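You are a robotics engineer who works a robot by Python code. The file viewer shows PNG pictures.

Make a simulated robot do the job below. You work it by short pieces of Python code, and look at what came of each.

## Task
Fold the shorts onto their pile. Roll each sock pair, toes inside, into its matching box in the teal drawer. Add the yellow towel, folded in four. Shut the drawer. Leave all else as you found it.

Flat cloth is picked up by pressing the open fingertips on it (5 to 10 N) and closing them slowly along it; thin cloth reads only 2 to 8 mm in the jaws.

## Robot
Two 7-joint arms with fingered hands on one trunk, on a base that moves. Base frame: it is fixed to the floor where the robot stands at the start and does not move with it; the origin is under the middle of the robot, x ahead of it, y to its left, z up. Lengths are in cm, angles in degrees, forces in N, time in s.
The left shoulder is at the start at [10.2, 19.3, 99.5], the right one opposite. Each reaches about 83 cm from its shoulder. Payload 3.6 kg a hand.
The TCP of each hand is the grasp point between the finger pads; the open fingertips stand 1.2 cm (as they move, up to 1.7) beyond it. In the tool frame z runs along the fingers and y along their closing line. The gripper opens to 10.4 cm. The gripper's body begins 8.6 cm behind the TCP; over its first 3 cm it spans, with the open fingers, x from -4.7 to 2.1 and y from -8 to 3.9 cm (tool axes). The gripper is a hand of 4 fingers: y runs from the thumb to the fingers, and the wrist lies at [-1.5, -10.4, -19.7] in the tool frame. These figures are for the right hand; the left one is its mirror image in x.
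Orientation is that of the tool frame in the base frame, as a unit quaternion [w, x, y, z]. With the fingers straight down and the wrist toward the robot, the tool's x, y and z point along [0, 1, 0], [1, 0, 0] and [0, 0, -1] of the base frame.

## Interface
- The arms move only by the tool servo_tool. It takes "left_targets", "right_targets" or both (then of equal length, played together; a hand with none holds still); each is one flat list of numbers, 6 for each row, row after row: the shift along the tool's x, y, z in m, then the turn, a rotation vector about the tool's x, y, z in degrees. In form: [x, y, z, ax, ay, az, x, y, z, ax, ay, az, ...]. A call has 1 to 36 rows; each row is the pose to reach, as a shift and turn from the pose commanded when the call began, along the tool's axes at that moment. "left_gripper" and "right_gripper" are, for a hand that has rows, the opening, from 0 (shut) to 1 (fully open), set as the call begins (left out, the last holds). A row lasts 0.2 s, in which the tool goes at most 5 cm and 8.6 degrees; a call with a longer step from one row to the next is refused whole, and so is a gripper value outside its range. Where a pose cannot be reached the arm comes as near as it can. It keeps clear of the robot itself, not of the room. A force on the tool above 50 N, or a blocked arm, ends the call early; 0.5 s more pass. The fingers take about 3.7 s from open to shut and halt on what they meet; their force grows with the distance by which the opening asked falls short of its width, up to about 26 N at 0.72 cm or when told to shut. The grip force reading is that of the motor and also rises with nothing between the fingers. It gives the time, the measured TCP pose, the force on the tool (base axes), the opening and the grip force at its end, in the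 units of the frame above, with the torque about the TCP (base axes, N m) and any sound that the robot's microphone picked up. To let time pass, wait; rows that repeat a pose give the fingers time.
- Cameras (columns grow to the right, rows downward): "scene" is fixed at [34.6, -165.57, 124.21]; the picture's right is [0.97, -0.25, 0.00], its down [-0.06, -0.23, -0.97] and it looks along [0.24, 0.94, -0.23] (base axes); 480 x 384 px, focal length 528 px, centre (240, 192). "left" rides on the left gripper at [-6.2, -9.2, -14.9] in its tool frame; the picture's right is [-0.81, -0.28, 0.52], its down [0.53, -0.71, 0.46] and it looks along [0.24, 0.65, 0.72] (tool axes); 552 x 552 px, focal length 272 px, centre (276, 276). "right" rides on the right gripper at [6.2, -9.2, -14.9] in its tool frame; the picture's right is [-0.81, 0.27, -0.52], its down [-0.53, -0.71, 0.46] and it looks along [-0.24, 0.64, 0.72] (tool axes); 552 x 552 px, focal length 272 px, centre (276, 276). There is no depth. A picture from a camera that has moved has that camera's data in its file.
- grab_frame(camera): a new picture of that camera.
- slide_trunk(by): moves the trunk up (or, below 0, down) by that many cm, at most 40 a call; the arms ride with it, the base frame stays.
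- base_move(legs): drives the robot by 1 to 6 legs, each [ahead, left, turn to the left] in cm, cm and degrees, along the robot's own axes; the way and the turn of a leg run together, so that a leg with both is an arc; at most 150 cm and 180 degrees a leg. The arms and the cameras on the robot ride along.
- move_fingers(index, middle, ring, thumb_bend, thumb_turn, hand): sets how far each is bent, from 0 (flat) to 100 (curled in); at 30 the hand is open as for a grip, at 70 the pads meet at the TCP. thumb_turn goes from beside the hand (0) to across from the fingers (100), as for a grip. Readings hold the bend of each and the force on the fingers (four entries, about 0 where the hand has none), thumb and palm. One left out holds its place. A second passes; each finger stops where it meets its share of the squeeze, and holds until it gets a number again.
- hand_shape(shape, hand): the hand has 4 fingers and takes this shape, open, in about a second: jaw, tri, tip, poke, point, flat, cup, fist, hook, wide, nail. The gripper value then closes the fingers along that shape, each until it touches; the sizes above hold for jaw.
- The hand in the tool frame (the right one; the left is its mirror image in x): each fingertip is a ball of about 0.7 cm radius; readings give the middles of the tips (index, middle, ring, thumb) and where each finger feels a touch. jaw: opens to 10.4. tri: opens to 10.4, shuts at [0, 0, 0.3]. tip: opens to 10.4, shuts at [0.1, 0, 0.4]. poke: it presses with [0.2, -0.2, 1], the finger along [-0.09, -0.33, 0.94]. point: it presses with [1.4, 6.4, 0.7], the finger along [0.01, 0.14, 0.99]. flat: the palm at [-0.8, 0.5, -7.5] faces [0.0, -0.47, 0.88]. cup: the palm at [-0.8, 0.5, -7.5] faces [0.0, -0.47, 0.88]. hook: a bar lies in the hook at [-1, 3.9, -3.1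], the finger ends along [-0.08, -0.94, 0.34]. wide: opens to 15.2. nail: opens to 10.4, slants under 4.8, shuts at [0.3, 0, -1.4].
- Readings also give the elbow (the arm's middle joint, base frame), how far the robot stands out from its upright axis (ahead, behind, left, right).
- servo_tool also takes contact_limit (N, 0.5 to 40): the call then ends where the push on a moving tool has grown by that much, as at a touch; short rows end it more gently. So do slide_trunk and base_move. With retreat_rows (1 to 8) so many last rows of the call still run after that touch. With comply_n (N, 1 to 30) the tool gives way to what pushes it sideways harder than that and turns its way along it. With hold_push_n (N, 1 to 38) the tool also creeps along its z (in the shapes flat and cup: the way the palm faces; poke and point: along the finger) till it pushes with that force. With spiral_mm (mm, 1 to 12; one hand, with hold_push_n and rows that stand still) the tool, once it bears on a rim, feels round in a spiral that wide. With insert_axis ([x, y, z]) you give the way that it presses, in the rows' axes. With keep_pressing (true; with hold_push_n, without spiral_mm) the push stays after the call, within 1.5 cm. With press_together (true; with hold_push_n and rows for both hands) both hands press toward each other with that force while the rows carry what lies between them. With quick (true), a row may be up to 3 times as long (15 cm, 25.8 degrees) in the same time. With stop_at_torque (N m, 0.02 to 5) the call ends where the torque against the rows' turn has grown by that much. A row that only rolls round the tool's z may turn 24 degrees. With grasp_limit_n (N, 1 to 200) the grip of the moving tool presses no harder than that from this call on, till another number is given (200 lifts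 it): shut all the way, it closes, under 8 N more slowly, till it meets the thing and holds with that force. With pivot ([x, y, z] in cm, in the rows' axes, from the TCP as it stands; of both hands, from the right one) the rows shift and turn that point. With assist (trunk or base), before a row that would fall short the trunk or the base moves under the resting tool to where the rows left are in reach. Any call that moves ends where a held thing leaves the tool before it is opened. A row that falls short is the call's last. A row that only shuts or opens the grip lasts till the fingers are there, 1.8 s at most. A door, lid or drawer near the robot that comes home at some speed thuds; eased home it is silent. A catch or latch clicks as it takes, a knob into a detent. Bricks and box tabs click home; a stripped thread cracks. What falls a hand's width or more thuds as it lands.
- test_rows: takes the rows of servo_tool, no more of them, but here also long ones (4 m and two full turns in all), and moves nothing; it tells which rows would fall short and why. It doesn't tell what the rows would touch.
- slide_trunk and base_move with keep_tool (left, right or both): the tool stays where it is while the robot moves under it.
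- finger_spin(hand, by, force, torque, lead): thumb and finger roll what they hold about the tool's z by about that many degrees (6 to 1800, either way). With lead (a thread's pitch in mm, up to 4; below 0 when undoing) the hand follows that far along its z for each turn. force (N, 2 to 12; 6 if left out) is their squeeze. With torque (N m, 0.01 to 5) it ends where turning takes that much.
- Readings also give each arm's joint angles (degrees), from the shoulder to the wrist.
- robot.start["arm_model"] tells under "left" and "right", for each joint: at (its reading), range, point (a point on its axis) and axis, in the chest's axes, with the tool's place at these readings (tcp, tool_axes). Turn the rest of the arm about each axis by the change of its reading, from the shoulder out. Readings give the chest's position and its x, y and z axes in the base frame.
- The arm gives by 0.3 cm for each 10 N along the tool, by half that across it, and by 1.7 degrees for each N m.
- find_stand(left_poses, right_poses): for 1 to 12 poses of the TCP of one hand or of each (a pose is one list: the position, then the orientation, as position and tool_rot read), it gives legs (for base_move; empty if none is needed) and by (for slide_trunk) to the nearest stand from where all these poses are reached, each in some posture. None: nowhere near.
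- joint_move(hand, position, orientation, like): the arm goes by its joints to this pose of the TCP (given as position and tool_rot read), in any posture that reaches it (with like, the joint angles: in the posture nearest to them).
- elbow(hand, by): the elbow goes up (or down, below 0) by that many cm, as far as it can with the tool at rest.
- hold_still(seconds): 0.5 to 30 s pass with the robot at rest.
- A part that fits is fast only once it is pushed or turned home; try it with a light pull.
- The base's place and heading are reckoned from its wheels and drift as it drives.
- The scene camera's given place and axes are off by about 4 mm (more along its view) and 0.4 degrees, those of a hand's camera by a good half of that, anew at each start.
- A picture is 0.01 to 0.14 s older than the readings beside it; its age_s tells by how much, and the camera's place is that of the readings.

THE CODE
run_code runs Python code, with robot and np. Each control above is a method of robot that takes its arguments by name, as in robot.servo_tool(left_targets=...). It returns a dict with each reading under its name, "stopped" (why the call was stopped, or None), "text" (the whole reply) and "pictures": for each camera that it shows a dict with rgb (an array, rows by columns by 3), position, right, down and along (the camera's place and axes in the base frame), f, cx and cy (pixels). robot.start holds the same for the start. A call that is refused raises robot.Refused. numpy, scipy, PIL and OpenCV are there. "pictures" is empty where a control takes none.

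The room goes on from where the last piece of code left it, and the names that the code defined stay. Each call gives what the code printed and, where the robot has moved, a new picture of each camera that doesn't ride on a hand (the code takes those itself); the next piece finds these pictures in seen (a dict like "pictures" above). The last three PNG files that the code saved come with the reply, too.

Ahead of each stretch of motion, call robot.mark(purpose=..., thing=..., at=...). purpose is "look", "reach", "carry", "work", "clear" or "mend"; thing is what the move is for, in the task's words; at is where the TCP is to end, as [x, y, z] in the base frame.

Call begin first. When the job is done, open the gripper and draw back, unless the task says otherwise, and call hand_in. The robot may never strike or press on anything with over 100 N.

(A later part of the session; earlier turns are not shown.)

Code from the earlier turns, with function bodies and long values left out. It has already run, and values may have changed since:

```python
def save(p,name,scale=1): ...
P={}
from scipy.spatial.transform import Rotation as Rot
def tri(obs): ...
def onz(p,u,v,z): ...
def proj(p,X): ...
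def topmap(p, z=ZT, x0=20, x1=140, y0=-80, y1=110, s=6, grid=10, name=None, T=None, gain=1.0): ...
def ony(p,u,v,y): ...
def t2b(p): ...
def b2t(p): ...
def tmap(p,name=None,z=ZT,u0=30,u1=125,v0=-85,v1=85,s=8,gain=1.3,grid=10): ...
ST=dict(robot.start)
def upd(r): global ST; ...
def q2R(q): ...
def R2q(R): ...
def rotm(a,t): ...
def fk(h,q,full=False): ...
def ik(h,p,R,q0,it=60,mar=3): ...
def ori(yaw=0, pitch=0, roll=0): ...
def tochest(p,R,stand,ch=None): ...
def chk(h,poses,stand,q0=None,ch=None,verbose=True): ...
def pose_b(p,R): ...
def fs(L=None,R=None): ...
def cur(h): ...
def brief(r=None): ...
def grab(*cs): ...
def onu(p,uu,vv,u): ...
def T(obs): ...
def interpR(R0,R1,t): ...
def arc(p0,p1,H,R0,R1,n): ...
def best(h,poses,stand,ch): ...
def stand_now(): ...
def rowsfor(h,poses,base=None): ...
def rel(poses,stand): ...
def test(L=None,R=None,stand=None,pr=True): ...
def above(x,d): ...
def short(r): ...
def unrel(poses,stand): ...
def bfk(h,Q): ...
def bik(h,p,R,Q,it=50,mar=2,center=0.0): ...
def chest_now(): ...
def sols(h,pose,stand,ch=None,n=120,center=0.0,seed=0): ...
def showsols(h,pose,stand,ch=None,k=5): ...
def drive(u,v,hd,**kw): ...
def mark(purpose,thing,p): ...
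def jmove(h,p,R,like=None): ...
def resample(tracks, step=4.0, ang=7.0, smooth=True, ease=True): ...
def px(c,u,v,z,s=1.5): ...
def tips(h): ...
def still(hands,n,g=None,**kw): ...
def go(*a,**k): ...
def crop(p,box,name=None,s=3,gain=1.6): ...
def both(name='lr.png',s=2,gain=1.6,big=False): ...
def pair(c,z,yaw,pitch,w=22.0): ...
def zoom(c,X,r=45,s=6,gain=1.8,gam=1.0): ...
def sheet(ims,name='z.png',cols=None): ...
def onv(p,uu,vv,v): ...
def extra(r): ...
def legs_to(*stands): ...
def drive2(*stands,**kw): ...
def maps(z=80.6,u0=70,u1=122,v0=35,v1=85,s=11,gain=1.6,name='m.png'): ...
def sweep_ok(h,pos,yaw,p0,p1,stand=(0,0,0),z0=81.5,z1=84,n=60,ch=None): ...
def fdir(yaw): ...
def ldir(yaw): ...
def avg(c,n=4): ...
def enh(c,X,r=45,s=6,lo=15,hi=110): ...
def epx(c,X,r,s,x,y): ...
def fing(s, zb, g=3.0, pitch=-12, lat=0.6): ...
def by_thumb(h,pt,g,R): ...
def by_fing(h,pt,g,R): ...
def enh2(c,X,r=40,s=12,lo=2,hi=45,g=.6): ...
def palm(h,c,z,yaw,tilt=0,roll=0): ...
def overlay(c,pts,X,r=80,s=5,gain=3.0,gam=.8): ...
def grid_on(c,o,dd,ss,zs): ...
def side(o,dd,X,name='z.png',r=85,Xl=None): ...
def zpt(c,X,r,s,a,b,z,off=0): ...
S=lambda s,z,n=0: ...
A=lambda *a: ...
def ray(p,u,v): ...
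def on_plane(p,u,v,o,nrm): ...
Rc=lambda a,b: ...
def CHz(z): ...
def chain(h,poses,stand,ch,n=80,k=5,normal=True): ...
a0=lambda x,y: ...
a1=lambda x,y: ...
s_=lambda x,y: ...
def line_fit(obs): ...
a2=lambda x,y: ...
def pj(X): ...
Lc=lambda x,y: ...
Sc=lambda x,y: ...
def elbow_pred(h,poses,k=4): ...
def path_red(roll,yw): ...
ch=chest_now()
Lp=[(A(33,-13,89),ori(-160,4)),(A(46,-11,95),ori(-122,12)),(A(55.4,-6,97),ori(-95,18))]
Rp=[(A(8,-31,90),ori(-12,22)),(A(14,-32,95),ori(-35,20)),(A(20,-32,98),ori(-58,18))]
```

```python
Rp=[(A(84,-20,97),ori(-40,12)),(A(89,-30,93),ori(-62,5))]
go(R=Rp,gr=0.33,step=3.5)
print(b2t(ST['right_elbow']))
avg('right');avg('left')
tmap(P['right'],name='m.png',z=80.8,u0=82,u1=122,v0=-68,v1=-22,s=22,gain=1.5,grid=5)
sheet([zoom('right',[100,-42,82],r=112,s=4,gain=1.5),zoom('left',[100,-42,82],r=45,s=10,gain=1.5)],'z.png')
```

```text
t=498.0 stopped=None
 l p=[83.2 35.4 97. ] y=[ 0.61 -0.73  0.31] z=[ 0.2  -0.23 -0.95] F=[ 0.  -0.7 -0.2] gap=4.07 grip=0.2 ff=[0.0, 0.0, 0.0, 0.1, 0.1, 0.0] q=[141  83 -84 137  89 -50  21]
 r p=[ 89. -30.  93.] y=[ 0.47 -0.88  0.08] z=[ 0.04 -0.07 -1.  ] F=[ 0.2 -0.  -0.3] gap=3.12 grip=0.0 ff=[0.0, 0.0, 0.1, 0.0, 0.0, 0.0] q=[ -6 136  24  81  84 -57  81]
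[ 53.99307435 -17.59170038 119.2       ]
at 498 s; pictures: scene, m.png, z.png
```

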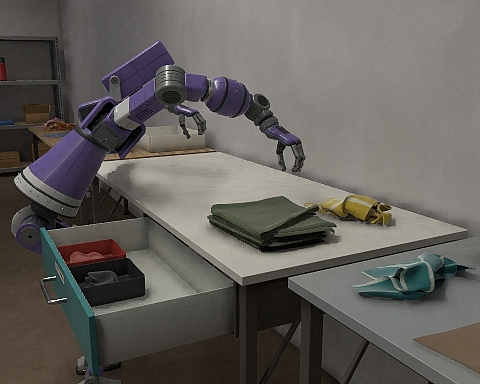

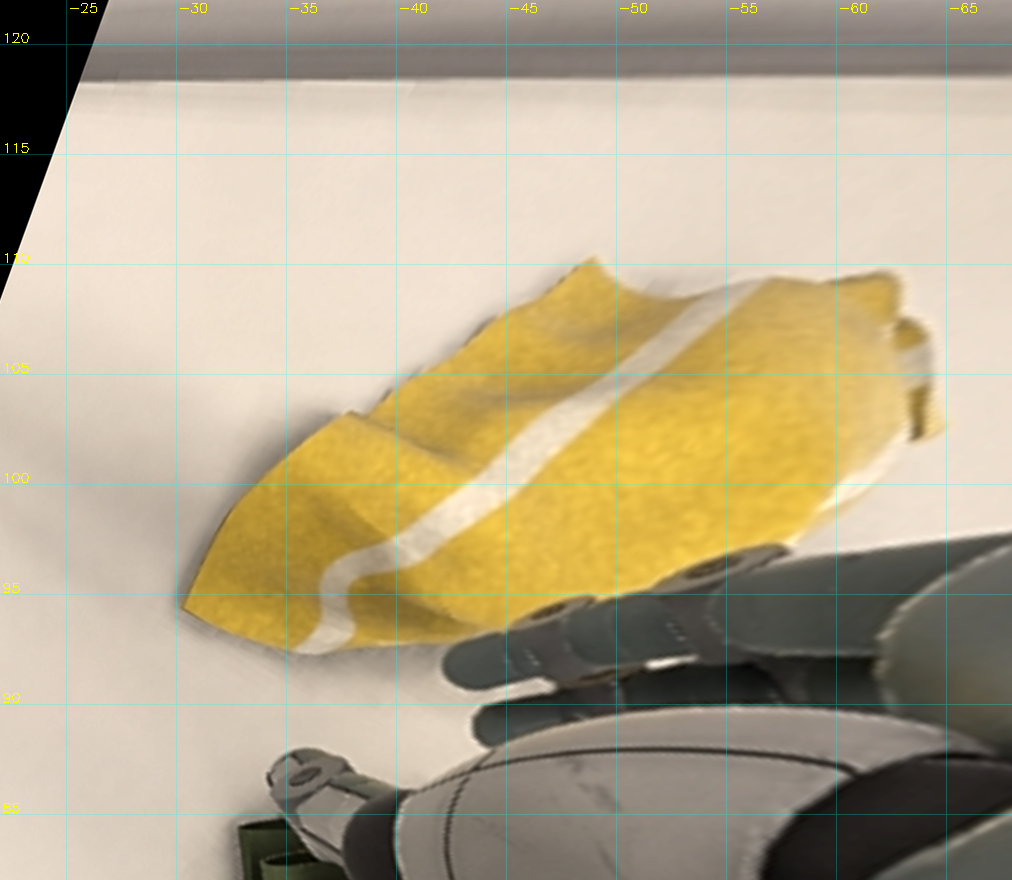

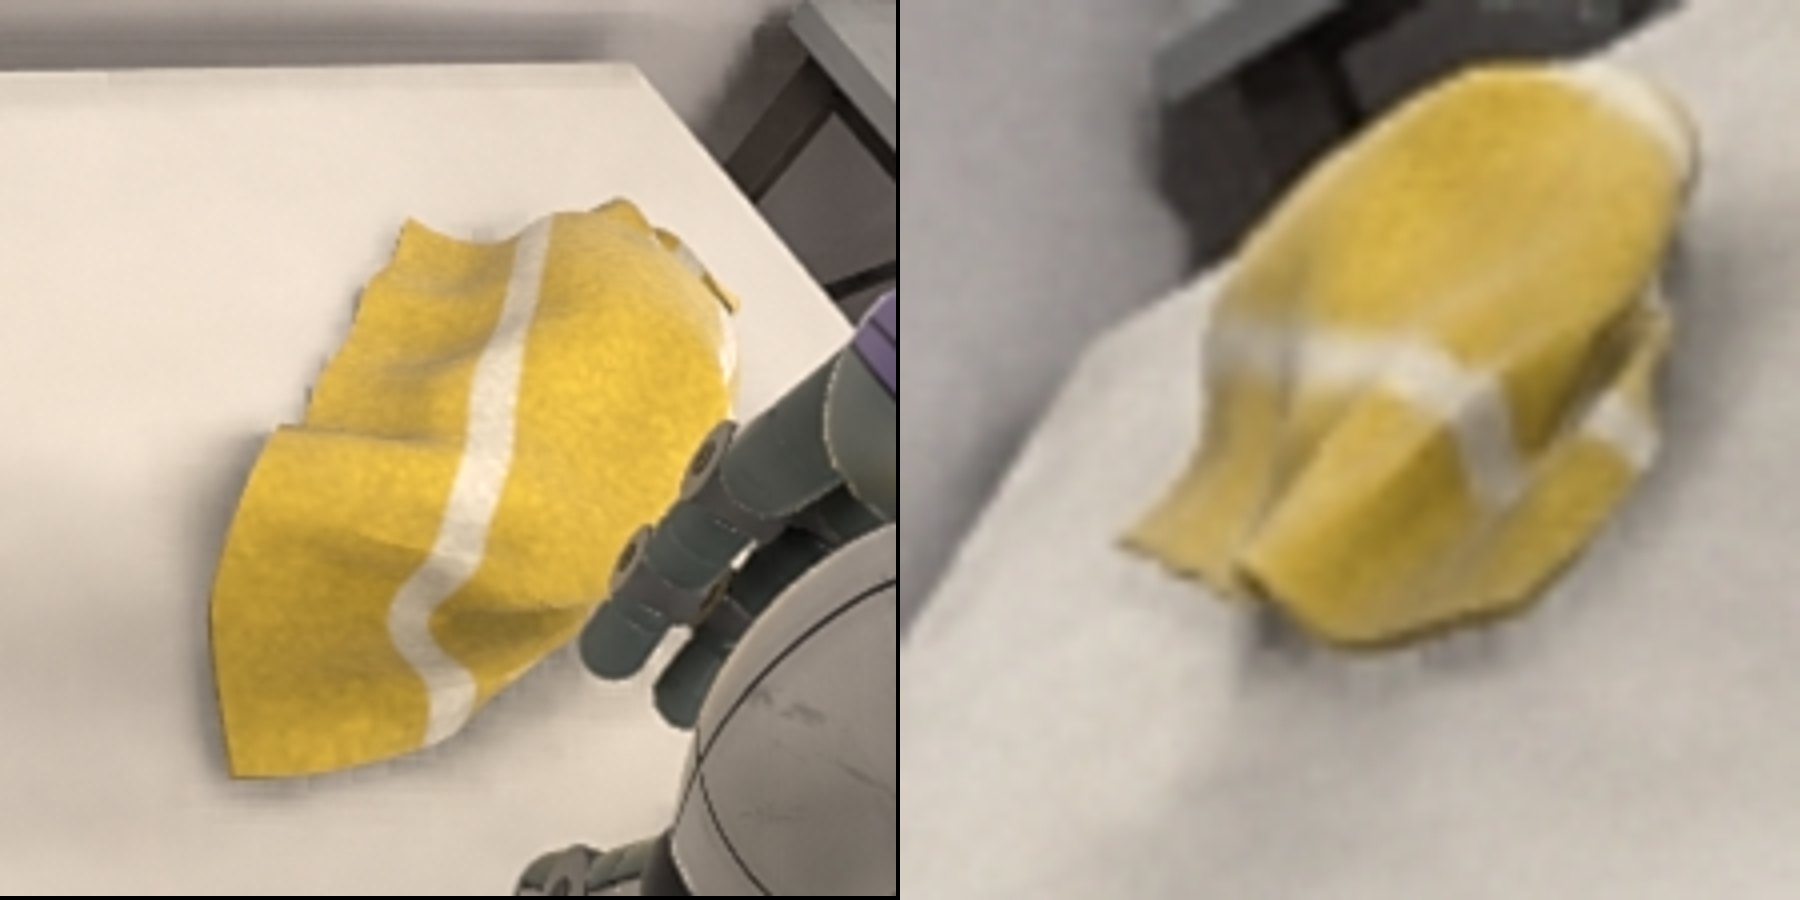

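```python
pin=(A(95.6,-34.0,81.3),ori(-62,0))
drag=[(A(92,-25,84),ori(-62,0)),(A(85,-8,84),ori(-64,0)),(A(83,10,84),ori(-75,0)),(A(86,26,84),ori(-90,0)),(A(89,36,82.5),ori(-98,0))]
Lw=[(A(84,42,97),ori(-42,15)),(A(85,48,97),ori(-35,12)),(A(85,54,97),ori(-28,10)),(A(85,58,96),ori(-20,8)),(A(85,60,95),ori(-15,6))]
print(short(test([cur('left')]+Lw,[pin]+drag,pr=False)))
elbow_pred('right',[pin]+drag)
```

```text
right hand would fall short: row 4, 5, 6 (row 4: joint 2, 6 at its end (1 is at the shoulder); short by 7.5 cm and 5.0 degrees; no clear posture reaches the last pose from here; it does with the base 14.1 cm ahead and 14.1 to the left; with assist the robot looks for a place from which the rows are in reach)
[ 95.6 -34.   81.3] elb [ 63. -15. 108.] wr [ 89. -25. 101.] [-39 144  35  43 100 -48  63] [0.]
[ 92. -25.  84.] elb [ 60. -16. 116.] wr [ 86. -16. 104.] [-19 143  25  78  87 -52  90] [0.]
[85. -8. 84.] elb [ 59. -14. 119.] wr [ 79.   1. 104.] [-14 145  37 112  77 -73 124] [0.]
[83. 10. 84.] elb [ 65. -14. 105.] wr [ 77.  12. 105.] [ -52  145   90  117   70 -113  144] [7.7]
[86. 26. 84.] elb [ 65. -14. 105.] wr [ 78.  12. 106.] [ -51  145   91  115   80 -101  166] [25.5]
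[89.  36.  82.5] elb [ 65. -14. 108.] wr [ 81.  10. 105.] [-45 145  81 108  84 -90 170] [38.1]
at 498 s; pictures: scene
```

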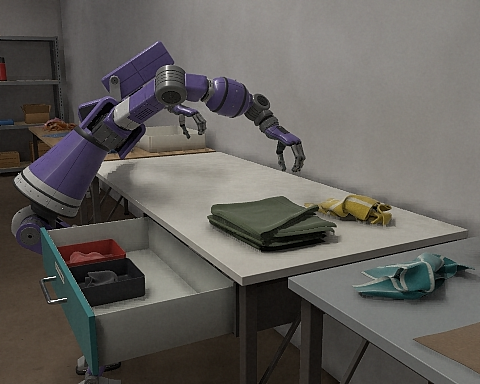

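```python
st=stand_now();ch=chest_now()
def fkT(h,Q):
    pp,RR,pts,axs=bfk(h,np.atleast_2d(np.array(Q,float)));Rz=Rot.from_euler('z',st[2],degrees=True).as_matrix()
    f=lambda x:(x@ch[1].T+ch[0])@Rz.T+[st[0],st[1],0]
    return f(pp),f(pts)
q0=np.array(ST['right_joint angles'],float)
for tgt in [(A(95,-33,90),ori(-62,0)),(A(95,-33,90),ori(-35,0))]:
  for q1 in showsols('right',tgt,st,ch,k=4):
    if q1[1]>90: continue
    Q=q0+(q1-q0)*np.linspace(0,1,7)[:,None];pp,pts=fkT('right',Q)
    print('   ',[tuple(x.round().astype(int).tolist()) for x in pp])
for yw in (-62,-35):
  dr=[(A(95.6,-34.0,81.3),ori(yw,0)),(A(85,-8,84),ori(yw,0)),(A(83,10,84),ori(yw-8,0)),(A(86,26,84),ori(yw-20,0)),(A(89,36,82.5),ori(yw-30,0))]
  print(yw,chain('right',dr,st,ch))
  dr=[(A(95.6,-34.0,81.3),ori(yw,0)),(A(85,-8,84),ori(yw+10,0)),(A(83,10,84),ori(yw+10,0)),(A(86,26,84),ori(yw+5,0)),(A(89,36,82.5),ori(yw,0))]
  print(yw,chain('right',dr,st,ch))
```

```text
r [ 95. -33.  90.] mar 39 [131  45 -88  48  58 -76  57] elb [ 34. -39. 106.] wr [ 62. -40. 110.]
r [ 95. -33.  90.] mar 33 [112  10  33  48 -43 -82  14] elb [ 40. -26.  99.] wr [ 63. -40. 110.]
r [ 95. -33.  90.] mar 33 [ 137   45 -102   48 -113   72 -121] elb [ 34. -39. 108.] wr [ 63. -40. 110.]
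r [ 95. -33.  90.] mar 31 [117  41 -52  48  34 -84  48] elb [ 35. -38. 102.] wr [ 62. -40. 110.]
    [(89, -30, 93), (75, -47, 98), (64, -53, 92), (63, -52, 81), (72, -46, 74), (84, -39, 77), (95, -33, 90)]
    [(89, -30, 93), (80, -47, 106), (66, -58, 106), (60, -62, 96), (66, -58, 84), (81, -48, 81), (95, -33, 90)]
    [(89, -30, 93), (80, -52, 105), (71, -61, 105), (76, -58, 96), (89, -44, 87), (96, -31, 82), (95, -33, 90)]
    [(89, -30, 93), (77, -46, 100), (66, -54, 95), (63, -54, 85), (71, -49, 78), (83, -42, 79), (95, -33, 90)]
r [ 95. -33.  90.] mar 46 [124  50 -71  51  63 -69  25] elb [ 32. -41. 104.] wr [ 60. -44. 110.]
r [ 95. -33.  90.] mar 36 [111  43 -36  51  40 -79  17] elb [ 33. -39. 100.] wr [ 60. -44. 110.]
r [ 95. -33.  90.] mar 33 [113  10  44  51 -33 -81 -20] elb [ 40. -27.  99.] wr [ 60. -44. 110.]
r [ 95. -33.  90.] mar 30 [ 140   51 -106   51   84  -58   28] elb [ 31. -42. 108.] wr [ 60. -44. 110.]
    [(89, -30, 93), (77, -45, 99), (67, -52, 95), (65, -52, 86), (72, -47, 79), (84, -40, 80), (95, -33, 90)]
    [(89, -30, 93), (78, -45, 100), (68, -52, 97), (65, -54, 89), (72, -50, 82), (83, -42, 82), (95, -33, 90)]
    [(89, -30, 93), (80, -45, 107), (67, -57, 108), (60, -61, 99), (65, -58, 87), (80, -48, 82), (95, -33, 90)]
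    [(89, -30, 93), (75, -46, 98), (64, -52, 91), (64, -50, 80), (74, -43, 74), (86, -37, 78), (95, -33, 90)]
-62 fails at 4 t=0.4
-62 fails at 4 t=0.8
-35 fails at 4 t=0.8
-35 5 [113  48 -66  46  60 -60  23] [ 126  -18  -93   72   56 -102  112]
at 498 s; pictures: none, as the robot has not moved
```

```python
pp,pts=fkT('right',[[0,90,0,100,0,0,0]]);print(pts[0].round(1))
def swivel(h,pose,q,n=40,dz=-1):
    # follow the null space, elbow going down; return the joint path
    pc,Rc=tochest(pose[0],pose[1],st,ch);Q,e,_=bik(h,pc,Rc,np.array([q],float),it=30);out=[Q[0].copy()];prev=None
    for i in range(n):
        pp,RR,pts,axs=bfk(h,Q);J=np.concatenate([np.cross(axs,pp[:,None]-pts),20*axs],2).transpose(0,2,1)[0]
        nv=np.linalg.svd(J)[2][-1]
        if prev is None:
            z0=fkT(h,Q)[1][0,3,2];z1=fkT(h,Q+nv*2)[1][0,3,2];nv*=np.sign((z1-z0)*dz)
        elif nv@prev<0: nv=-nv
        prev=nv;Q,e,_=bik(h,pc,Rc,Q+nv*6,it=4);out.append(Q[0].copy())
    return np.array(out)
for pos in [A(88,-18,84),A(84,-14,84),A(80,-14,84),A(76,-14,84),A(80,-8,84),A(76,-22,90)]:
    Qs=swivel('right',(pos,ori(-62,0)),[-14,140,30,105,77,-70,110]);E=fkT('right',Qs)[1][:,3]
    print(pos,'min q2',Qs[:,1].min().round());print('   ',[(tuple(q[:3].round().astype(int).tolist()),int(e[2])) for q,e in zip(Qs[::5],E[::5])])
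```

```text
[[ 42.2  12.9 103.7]
 [ 41.    6.2 103.7]
 [ 39.2  -3.  103.7]
 [ 37.5 -24.9 102. ]
 [ 44.8 -27.6  96.4]
 [ 60.8 -27.2  85.1]
 [ 65.3 -27.1  81.9]]
[ 88. -18.  84.] min q2 123.0
    [((-15, 138, 32), 117), ((-27, 129, 52), 111), ((-42, 124, 74), 107), ((-58, 123, 96), 102), ((-64, 124, 103), 101), ((-64, 124, 103), 101), ((-64, 124, 103), 101), ((-64, 124, 103), 101), ((-64, 124, 103), 101)]
[ 84. -14.  84.] min q2 120.0
    [((-10, 137, 30), 118), ((-23, 127, 50), 112), ((-39, 122, 71), 107), ((-56, 120, 93), 103), ((-64, 121, 102), 101), ((-64, 121, 102), 101), ((-64, 121, 102), 101), ((-64, 121, 102), 101), ((-64, 121, 102), 101)]
[ 80. -14.  84.] min q2 114.0
    [((-5, 132, 27), 118), ((-18, 121, 46), 112), ((-35, 116, 67), 107), ((-53, 114, 89), 103), ((-64, 115, 102), 101), ((-64, 115, 102), 101), ((-64, 115, 102), 101), ((-64, 115, 102), 101), ((-64, 115, 102), 101)]
[ 76. -14.  84.] min q2 108.0
    [((1, 126, 23), 118), ((-12, 115, 42), 112), ((-30, 110, 63), 107), ((-49, 108, 85), 104), ((-64, 108, 101), 102), ((-64, 108, 101), 102), ((-64, 108, 101), 102), ((-64, 108, 101), 102), ((-64, 108, 101), 102)]
[80. -8. 84.] min q2 123.0
    [((-8, 140, 33), 119), ((-21, 130, 51), 113), ((-38, 124, 71), 108), ((-56, 123, 92), 103), ((-64, 123, 102), 100), ((-64, 123, 102), 100), ((-64, 123, 102), 100), ((-64, 123, 102), 100), ((-64, 123, 102), 100)]
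[ 76. -22.  90.] min q2 100.0
    [((16, 116, 17), 116), ((2, 106, 38), 110), ((-16, 102, 60), 108), ((-36, 101, 82), 105), ((-56, 101, 104), 104), ((-64, 101, 113), 103), ((-64, 101, 113), 103), ((-64, 101, 113), 103), ((-64, 101, 113), 103)]
at 498 s; pictures: none, as the robot has not moved
```

```python
best=[]
for pos,yw,pt in [(A(74,-14,96),-10,10),(A(78,-16,96),-10,10),(A(76,-22,96),-20,10),(A(80,-20,98),-20,15),(A(84,-22,98),-20,15)]:
    tgt=(pos,ori(yw,pt));Q,mg,W,e=sols('right',tgt,st,ch,n=300)
    s=(Q[:,1]<72)&(mg>12)&(np.abs(Q[:,4]-q0[4])<90)
    res=[]
    for q1 in Q[s]:
        QQ=q0+(q1-q0)*np.linspace(0,1,13)[:,None];pp,pts=fkT('right',QQ)
        a,b=pp[0],pp[-1];t=np.clip((pp-a)@(b-a)/((b-a)@(b-a)),0,1);dev=np.linalg.norm(pp-(a+t[:,None]*(b-a)),axis=1).max()
        res.append((dev,pp[:,2].min(),pts[:,3,2].min(),q1))
    res.sort(key=lambda x:x[0])
    for x in res[:2]: print(pos,yw,'dev %.1f zmin %.1f elbow zmin %.0f'%x[:3],x[3].round().astype(int))
```

```text
[ 78. -16.  96.] -10 dev 11.3 zmin 93.0 elbow zmin 97 [ 65  72   2 125  67 -87  32]
[ 78. -16.  96.] -10 dev 11.7 zmin 92.7 elbow zmin 95 [ 66  68   3 125  65 -90  30]
[ 76. -22.  96.] -20 dev 8.0 zmin 93.0 elbow zmin 96 [ 52  71  18 122  63 -89  31]
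[ 76. -22.  96.] -20 dev 8.6 zmin 93.0 elbow zmin 95 [ 54  69  17 122  61 -92  30]
[ 80. -20.  98.] -20 dev 12.8 zmin 93.0 elbow zmin 97 [ 70  71  -2 121  58 -87  36]
[ 80. -20.  98.] -20 dev 13.3 zmin 93.0 elbow zmin 95 [ 70  65   2 121  55 -92  33]
[ 84. -22.  98.] -20 dev 16.9 zmin 93.0 elbow zmin 96 [ 82  66 -13 111  54 -86  31]
[ 84. -22.  98.] -20 dev 16.9 zmin 93.0 elbow zmin 97 [ 82  66 -13 111  54 -85  31]
at 498 s; pictures: none, as the robot has not moved
```

```python
r=jmove('right',A(77,-21,96),ori(-20,10),like=[55,70,14,122,62,-89,31]);brief(r);print(b2t(ST['right_elbow']))
pin=(A(95.8,-33.8,81.3),ori(-45,0))
drag=[(A(92,-22,84),ori(-42,0)),(A(86,-6,84),ori(-42,0)),(A(84,6,84),ori(-45,0)),(A(85,16,82.5),ori(-52,0))]
pre=[(A(88,-28,92),ori(-35,5)),(A(95.3,-33.4,86),ori(-45,0))]
elbow_pred('right',pre+[pin]+drag)
Lw=[(A(84,40,97),ori(-42,15)),(A(85,44,96),ori(-35,12)),(A(86,47,95),ori(-30,10)),(A(86,48,95),ori(-28,10))]
print(short(test([cur('left')]*3+Lw,pre+[pin]+drag,pr=False)))
```

```text
t=500.5 stopped=None
 l p=[83.2 35.4 97. ] y=[ 0.61 -0.73  0.31] z=[ 0.2  -0.23 -0.95] F=[-0.2 -0.6  0.1] gap=4.07 grip=0.0 ff=[0.0, 0.1, 0.0, 0.1, 0.0, 0.1] q=[145  84 -89 137  89 -49  21]
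 r p=[ 77.1 -21.   96. ] y=[ 0.93 -0.33  0.17] z=[ 0.16 -0.06 -0.99] F=[ 0.2 -0.  -0.5] gap=3.12 grip=0.1 ff=[0.0, 0.1, 0.0, 0.1, 0.1, 0.0] q=[ 57  75   9 121  64 -85  35]
[ 40.34046712 -24.41345351  97.9       ]
[ 88. -28.  92.] elb [ 52. -22.  96.] wr [ 77. -22. 111.] [ 92  57 -25  90  43 -89  33] [0.]
[ 95.3 -33.4  86. ] elb [ 61. -17.  98.] wr [ 87. -27. 106.] [106  41 -33  51  31 -77  27] [0.]
[ 95.8 -33.8  81.3] elb [ 61. -17.  96.] wr [ 87. -27. 101.] [102  39 -33  47  31 -71  28] [0.]
[ 92. -22.  84.] elb [ 57. -18.  92.] wr [ 83. -16. 104.] [ 90  46 -32  86  32 -91  45] [0.]
[86. -6. 84.] elb [ 57. -18.  93.] wr [ 77.  -0. 104.] [  94   47  -51  116   37 -108   77] [0.]
[84.  6. 84.] elb [ 64. -14. 101.] wr [ 76.  12. 104.] [ 118   35  -82  120   52 -112  109] [0.]
[85.  16.  82.5] elb [ 70.  -5. 103.] wr [ 77.  23. 102.] [ 125   15  -92  107   60 -113  128] [0.]
every row is in reach
at 500 s; pictures: scene
```

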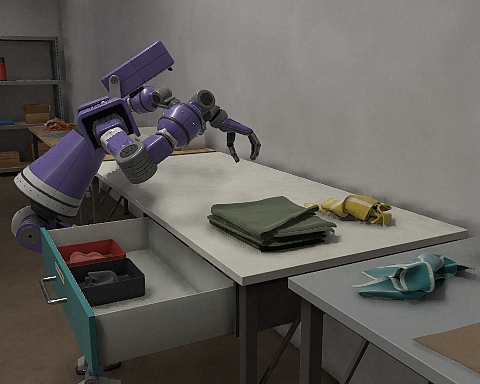

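```python
go(R=pre,gr=0.33,step=3.5)
avg('right');PRa=P['right']
go(R=[(A(95.8,-33.8,82.2),ori(-45,0))],step=2,show=False)
r=still(['right'],5,hold_push_n=6);brief(r);print(tips('right'))
avg('right');PRb=P['right']
sheet([zoom(PRa,[97,-35,81],r=100,s=4,gain=1.5),zoom(PRb,[97,-35,81],r=100,s=4,gain=1.5)],'z.png')
```

```text
t=502.6 stopped=None
 l p=[83.2 35.4 97. ] y=[ 0.61 -0.73  0.31] z=[ 0.2  -0.23 -0.95] F=[-0.2 -0.9 -0.1] gap=4.07 grip=0.1 ff=[0.0, 0.0, 0.0, 0.1, 0.0, 0.1] q=[145  84 -89 137  89 -49  21]
 r p=[ 95.2 -33.4  86.1] y=[ 0.71 -0.71  0.  ] z=[ 0.  0. -1.] F=[ 0.   0.1 -0.3] gap=3.12 grip=0.1 ff=[0.0, 0.1, 0.0, 0.0, 0.0, 0.0] q=[105  40 -31  50  30 -78  26]
   >> left_mean force: [0.06, -0.94, -0.23]
   >> right_mean force: [0.08, -0.03, 2.38]
t=504.9 stopped=None
 l p=[83.2 35.5 97. ] y=[ 0.61 -0.73  0.31] z=[ 0.2  -0.23 -0.95] F=[-0.1 -1.  -0.2] gap=4.07 grip=0.0 ff=[0.0, 0.0, 0.0, 0.1, 0.0, 0.0] q=[145  84 -89 137  89 -49  21]
 r p=[ 95.9 -33.9  81.4] y=[ 0.71 -0.71  0.  ] z=[ 0. -0. -1.] F=[ 0.1 -0.2  4.8] gap=3.50 grip=0.1 ff=[0.1, 0.0, 0.0, 0.1, 0.0, 0.1] q=[102  38 -31  45  29 -71  26]
[[ 98.  -35.3  81.1]
 [ 96.8 -36.3  81. ]
 [ 95.7 -37.6  81.3]
 [ 94.1 -32.   81.1]]
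at 505 s; pictures: scene, z.png
```

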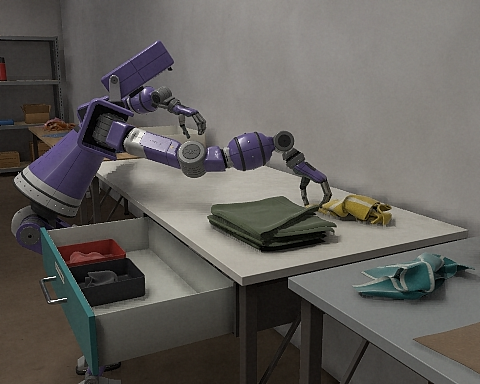

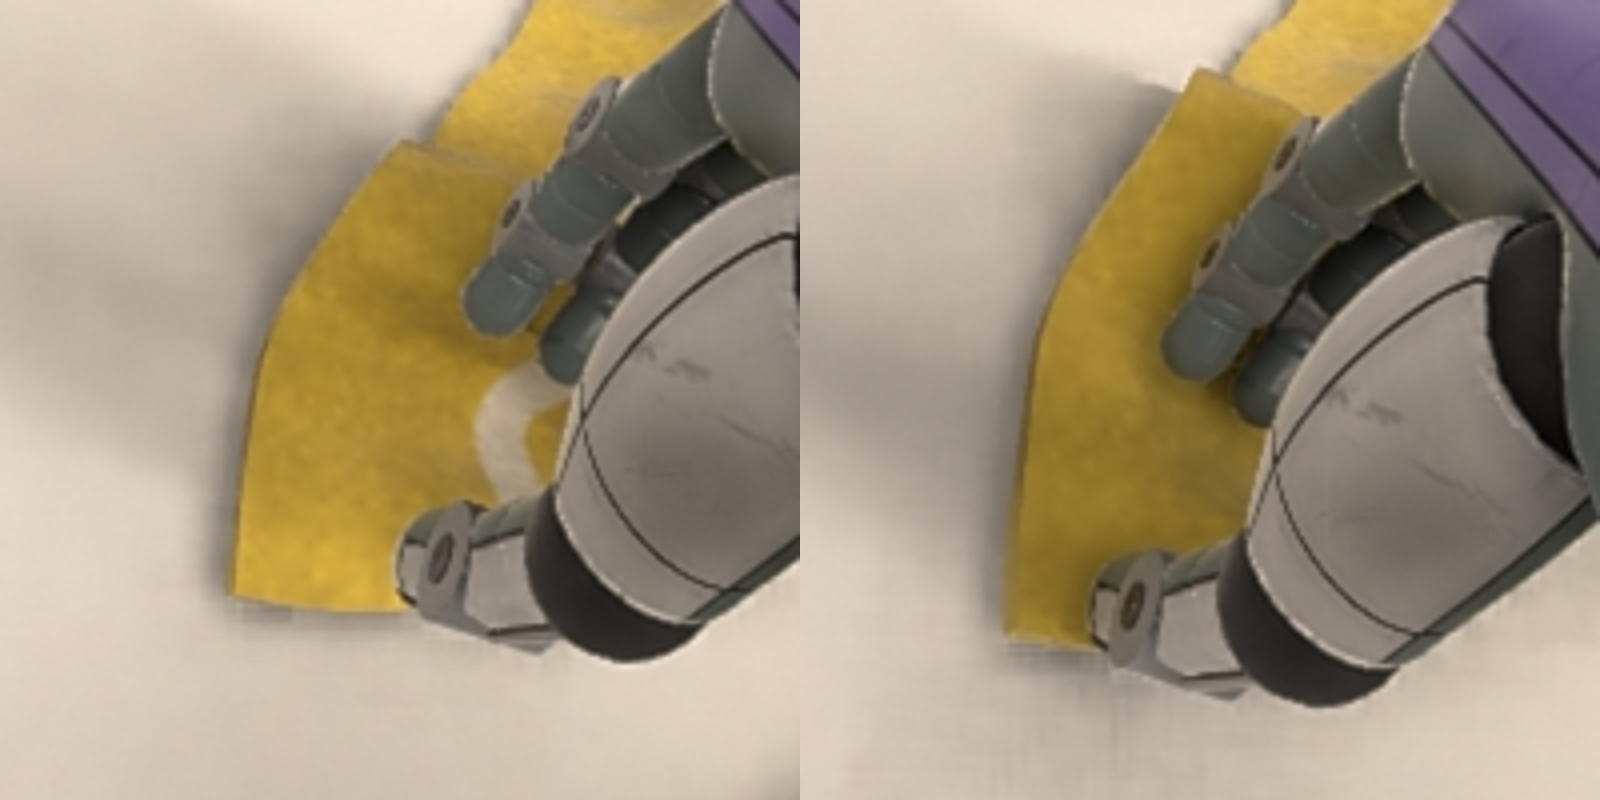

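```python
r=still(['right'],8,g=0,hold_push_n=6,grasp_limit_n=16);brief(r)
mark('carry','yellow towel',A(85,16,82.5))
drag=[(A(95,-31,84),ori(-45,3)),(A(92,-21,85),ori(-42,8)),(A(87,-6,85),ori(-42,12))]
go(R=drag,step=2.6)
avg('right');avg('left');avg('scene')
tmap(P['left'],name='m.png',z=81,u0=72,u1=120,v0=-60,v1=5,s=16,gain=1.5,grid=5)
sheet([zoom('scene',[95,-25,82],r=50,s=8,gain=1.4),zoom('left',[95,-20,82],r=67,s=6,gain=1.5)],'z.png')
```

```text
>> left_mean force: [0.08, -0.98, -0.23]
   >> right_mean force: [-0.07, -0.03, 6.07]
t=508.4 stopped=None
 l p=[83.2 35.5 97. ] y=[ 0.61 -0.73  0.31] z=[ 0.2  -0.23 -0.95] F=[-0.  -1.  -0.1] gap=4.07 grip=0.1 ff=[0.0, 0.0, 0.0, 0.1, 0.0, 0.0] q=[145  84 -89 137  89 -49  21]
 r p=[ 95.9 -33.8  81.6] y=[ 0.71 -0.71  0.  ] z=[ 0. -0. -1.] F=[0.1 0.3 5.8] gap=0.00 grip=15.8 ff=[0.0, 0.0, 0.0, 0.0, 0.1, 0.0] q=[102  38 -31  46  29 -71  26]
t=511.4 stopped=None
 l p=[83.2 35.4 97. ] y=[ 0.61 -0.73  0.31] z=[ 0.2  -0.23 -0.95] F=[-0.1 -0.8 -0.4] gap=4.07 grip=0.1 ff=[0.1, 0.0, 0.1, 0.0, 0.0, 0.0] q=[145  84 -89 137  89 -49  21]
 r p=[86.9 -6.1 84.7] y=[ 0.73 -0.65  0.2 ] z=[ 0.15 -0.14 -0.98] F=[ 0.3 -0.3 -0.3] gap=0.00 grip=15.9 ff=[0.0, 0.0, 0.1, 0.0, 0.0, 0.0] q=[  81   38  -38  121   13 -112   65]
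at 512 s; pictures: scene, m.png, z.png
```

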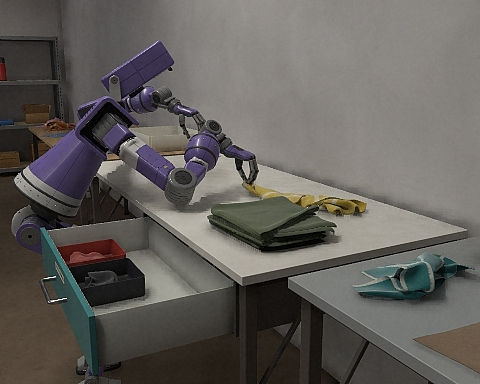

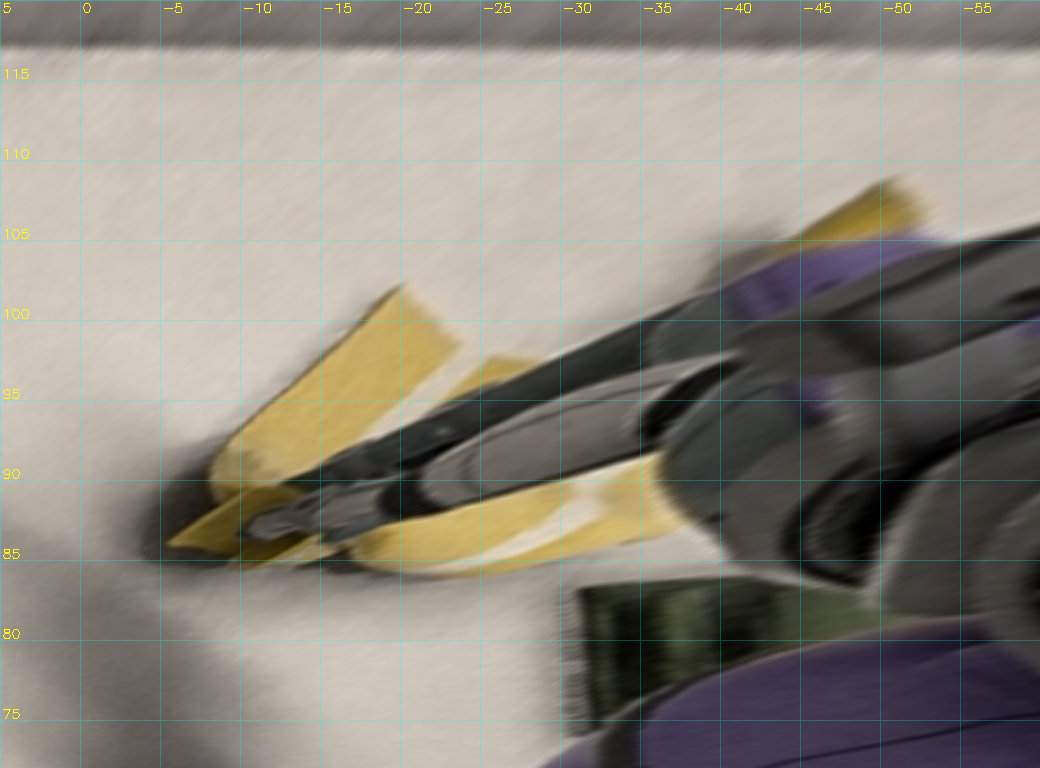

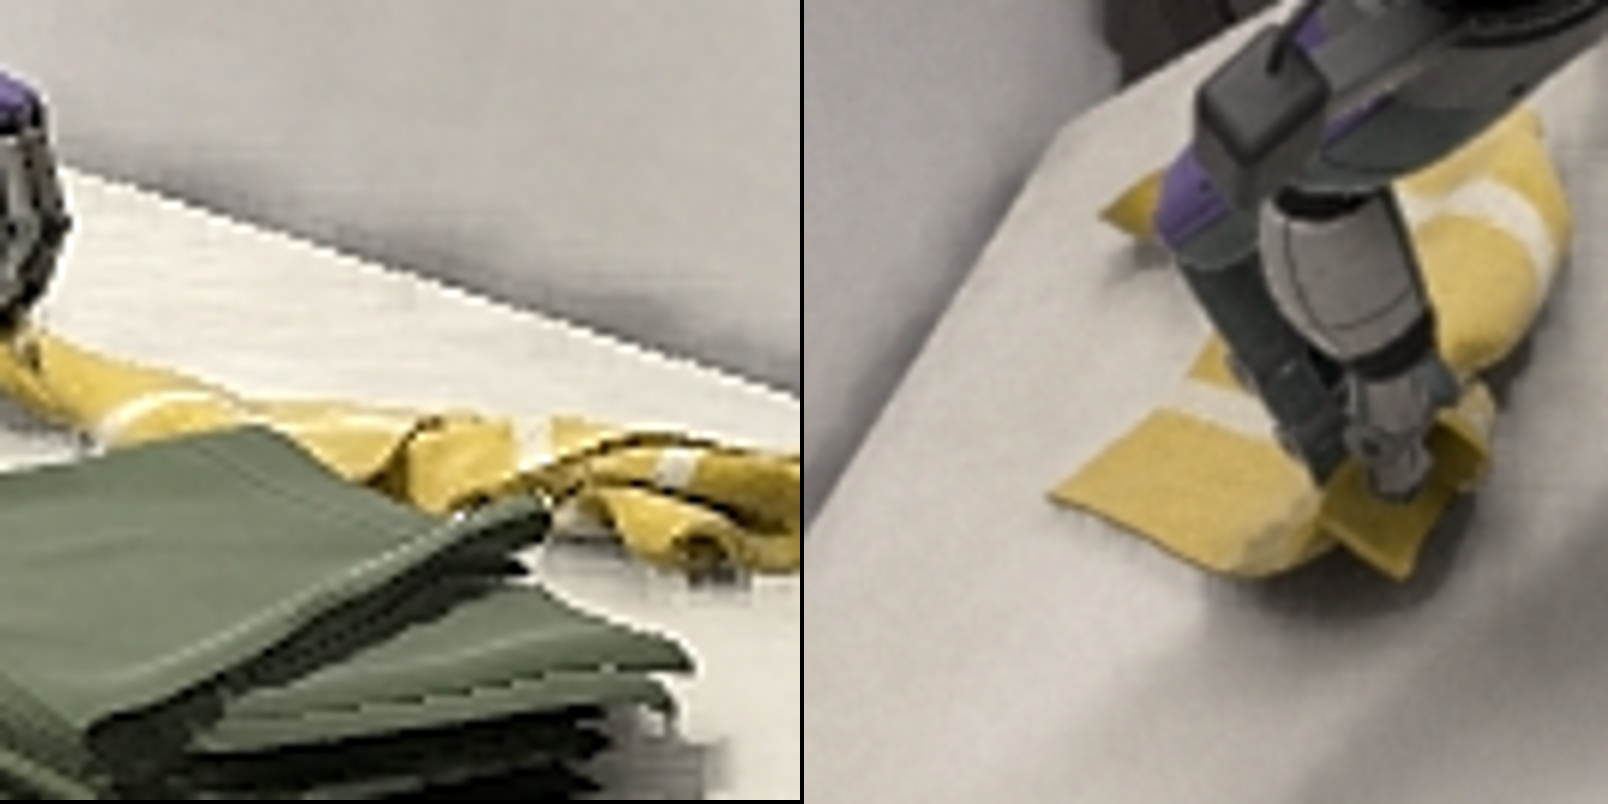

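```python
print(b2t(ST['right_elbow']))
drag=[(A(85.5,5,85),ori(-35,12)),(A(86.5,15,84.5),ori(-30,10)),(A(90,24,83),ori(-28,6))]
Lw=[(A(85,42,97),ori(-42,15)),(A(87,47,96),ori(-35,12)),(A(89,50,95),ori(-30,10))]
elbow_pred('right',drag);print(short(test(Lw,drag,pr=False)))
```

```text
[ 57.11567933 -14.84045736  87.4       ]
[85.5  5.  85. ] elb [ 63. -15.  98.] wr [ 73.  12. 102.] [ 112   37  -79  126   34 -112   98] [0.]
[86.5 15.  84.5] elb [ 69.  -8. 100.] wr [ 74.  21. 102.] [ 117   21  -85  118   38 -112  104] [0.]
[90. 24. 83.] elb [71.  1. 99.] wr [ 78.  29. 102.] [ 117    5  -85   99   39 -108  101] [0.]
every row is in reach
at 512 s; pictures: scene
```

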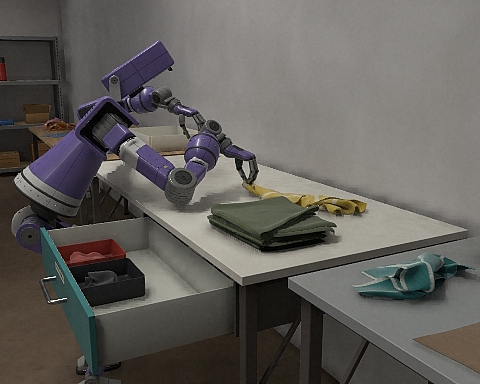

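```python
r=upd(robot.elbow(hand='right',by=16));extra(r);brief(r);print(b2t(ST['right_elbow']))
mark('carry','yellow towel',drag[-1][0])
go(L=Lw,R=drag,step=2.6)
print(b2t(ST['right_elbow']),b2t(ST['left_elbow']))
avg('right');avg('left');avg('scene')
maps(z=81,u0=72,u1=120,v0=-30,v1=34,s=14,gain=1.5)
sheet([zoom('scene',[95,0,82],r=50,s=8,gain=1.4),zoom('left',[95,10,82],r=80,s=5,gain=1.5)],'z.png')
```

```text
t=513.3 stopped=None
 l p=[83.2 35.4 97. ] y=[ 0.61 -0.73  0.3 ] z=[ 0.2  -0.23 -0.95] F=[ 0.  -0.7 -0.3] gap=4.07 grip=0.0 ff=[0.0, 0.0, 0.1, 0.1, 0.0, 0.1] q=[145  84 -89 137  89 -49  21]
 r p=[87.  -6.  84.6] y=[ 0.73 -0.65  0.2 ] z=[ 0.15 -0.14 -0.98] F=[ 0.1 -0.1 -0.3] gap=0.00 grip=15.5 ff=[0.1, 0.0, 0.1, 0.1, 0.1, 0.0] q=[126  52 -94 121  40 -95  99]
[ 57.46703164 -20.26968857 103.7       ]
t=516.4 stopped=None
 l p=[89. 50. 95.] y=[ 0.86 -0.49  0.17] z=[ 0.14 -0.09 -0.99] F=[-0.3 -0.8  0.1] gap=4.07 grip=0.0 ff=[0.1, 0.0, 0.1, 0.0, 0.0, 0.0] q=[142  93 -88 123  89 -60  14]
 r p=[89.9 24.  82.9] y=[ 0.88 -0.47  0.11] z=[ 0.09 -0.06 -0.99] F=[ 0.2 -0.5 -0.1] gap=0.00 grip=15.8 ff=[0.1, 0.0, 0.0, 0.0, 0.0, 0.1] q=[ 125    5  -93   99   48 -102  107]
[ 71.66809027   0.50481343 103.1       ] [ 55.61259807  74.64401474 104.4       ]
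at 516 s; pictures: scene, m.png, z.png
```

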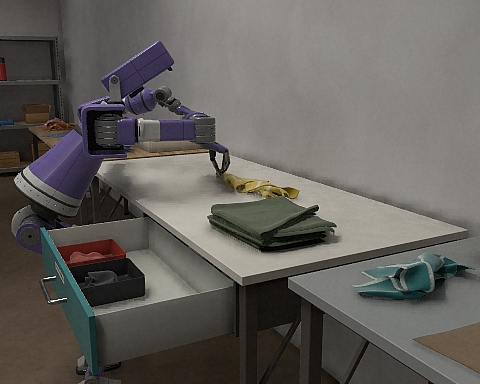

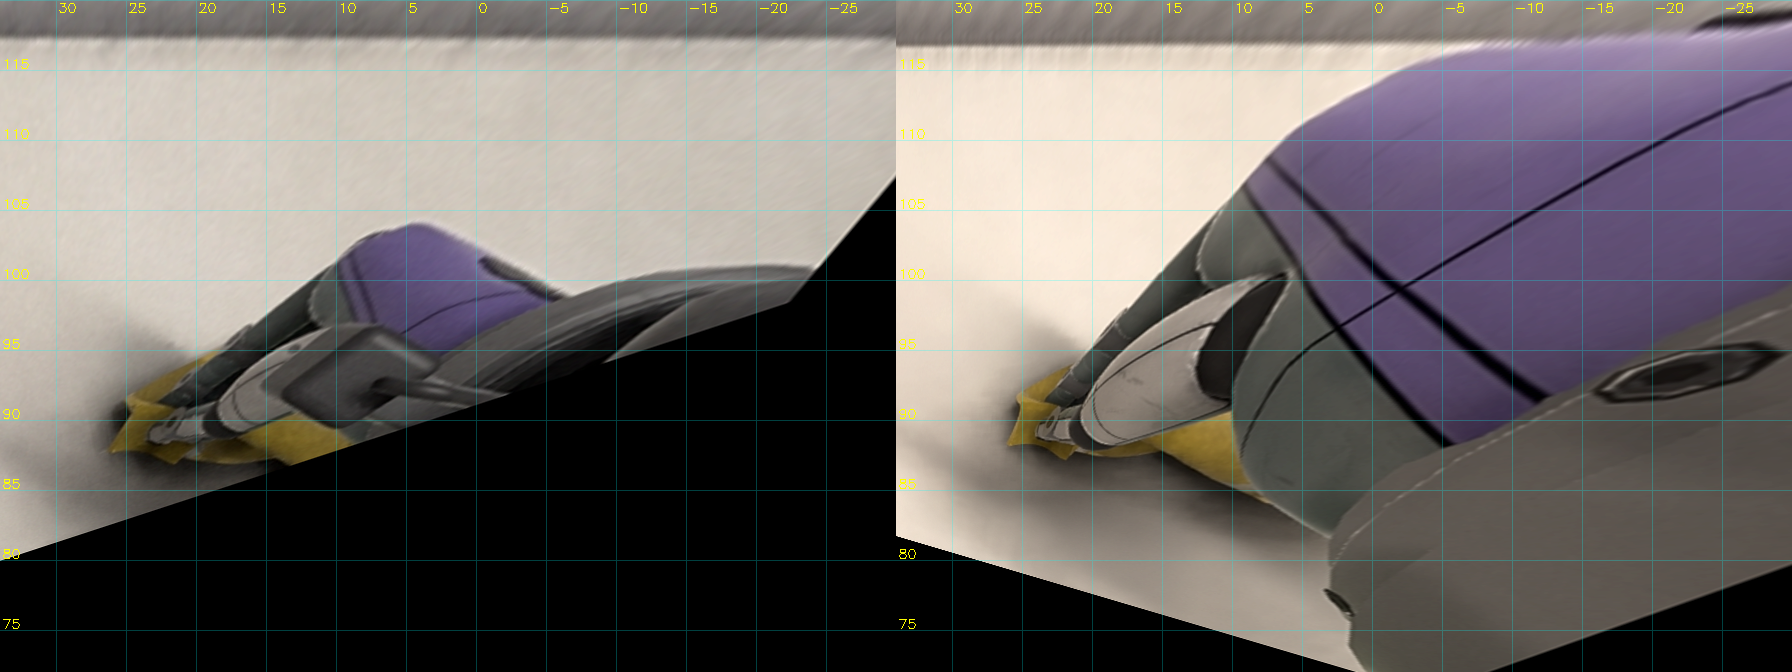

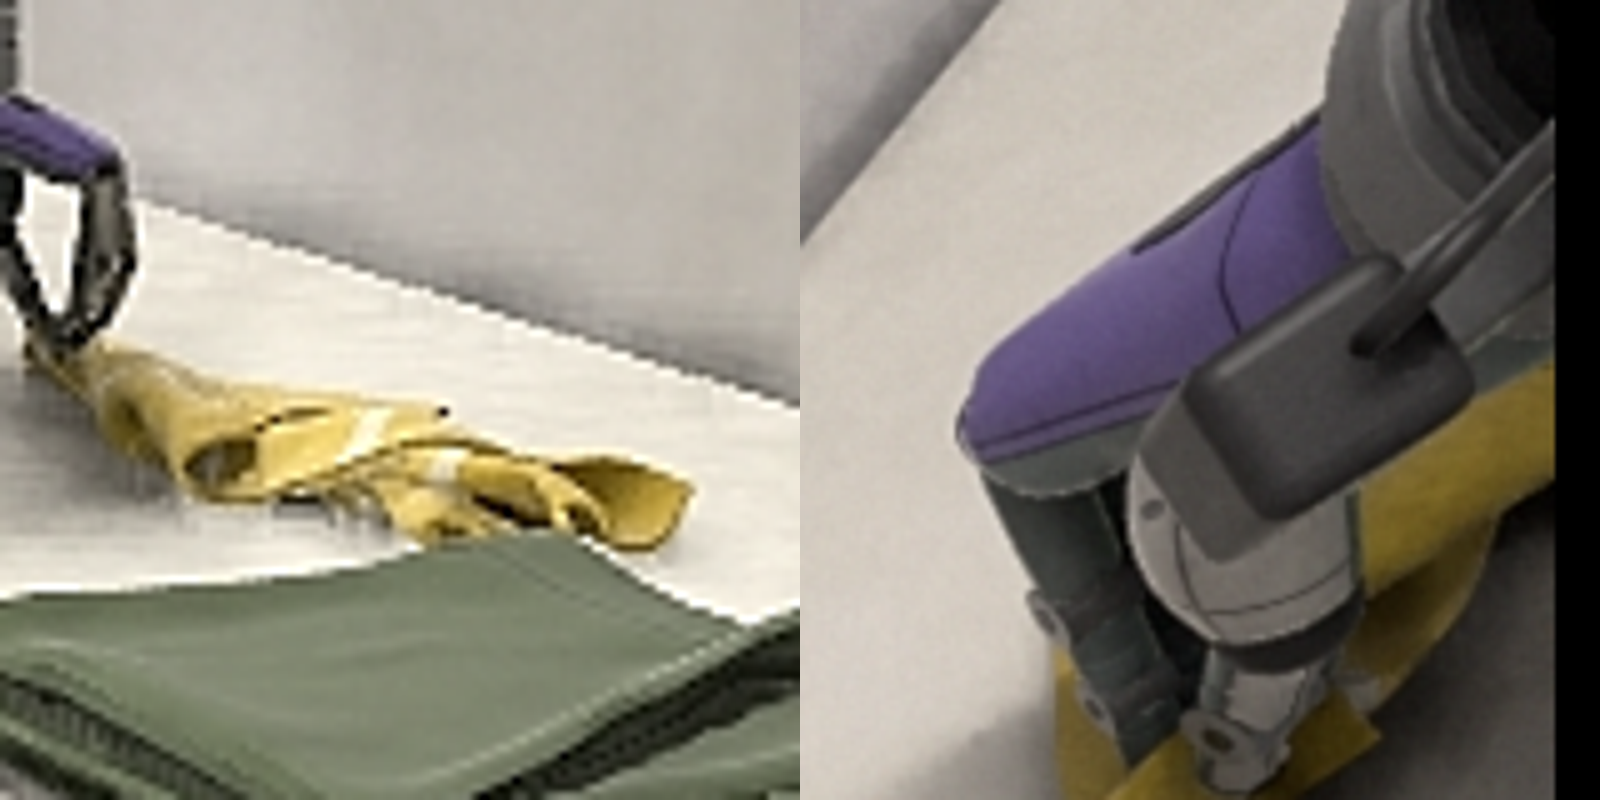

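```python
go(R=[(A(90.2,24.6,82.0),ori(-28,3))],step=1,show=False)
mark('reach','yellow towel',A(97,3,81.4))
go(R=[(A(90.2,24.6,82.2),ori(-28,3)),(A(90.2,24.6,83.5),ori(-28,3))],gr=0.33,step=0.3,show=False)
go(R=[(A(90,22,89),ori(-25,4)),(A(90,8,95),ori(-15,4)),(A(91,-3,97),ori(-10,2))],step=3.5)
avg('right');avg('left');avg('scene')
maps(z=81,u0=72,u1=120,v0=-30,v1=34,s=14,gain=1.5)
sheet([zoom('scene',[95,0,82],r=50,s=8,gain=1.4),zoom('right',[92,5,82],r=200,s=2,gain=1.5)],'z.png')
```

```text
t=521.5 stopped=None
 l p=[89. 50. 95.] y=[ 0.86 -0.49  0.17] z=[ 0.15 -0.09 -0.99] F=[-0.2 -0.7  0.1] gap=4.07 grip=0.1 ff=[0.1, 0.1, 0.0, 0.1, 0.0, 0.0] q=[142  93 -88 123  89 -60  14]
 r p=[91. -3. 97.] y=[ 0.98 -0.17  0.03] z=[ 0.03 -0.01 -1.  ] F=[ 0.1 -0.1 -0.3] gap=3.50 grip=0.0 ff=[0.0, 0.0, 0.0, 0.1, 0.0, 0.0] q=[135  50 -79 103  69 -82  52]
at 521 s; pictures: scene, m.png, z.png
```

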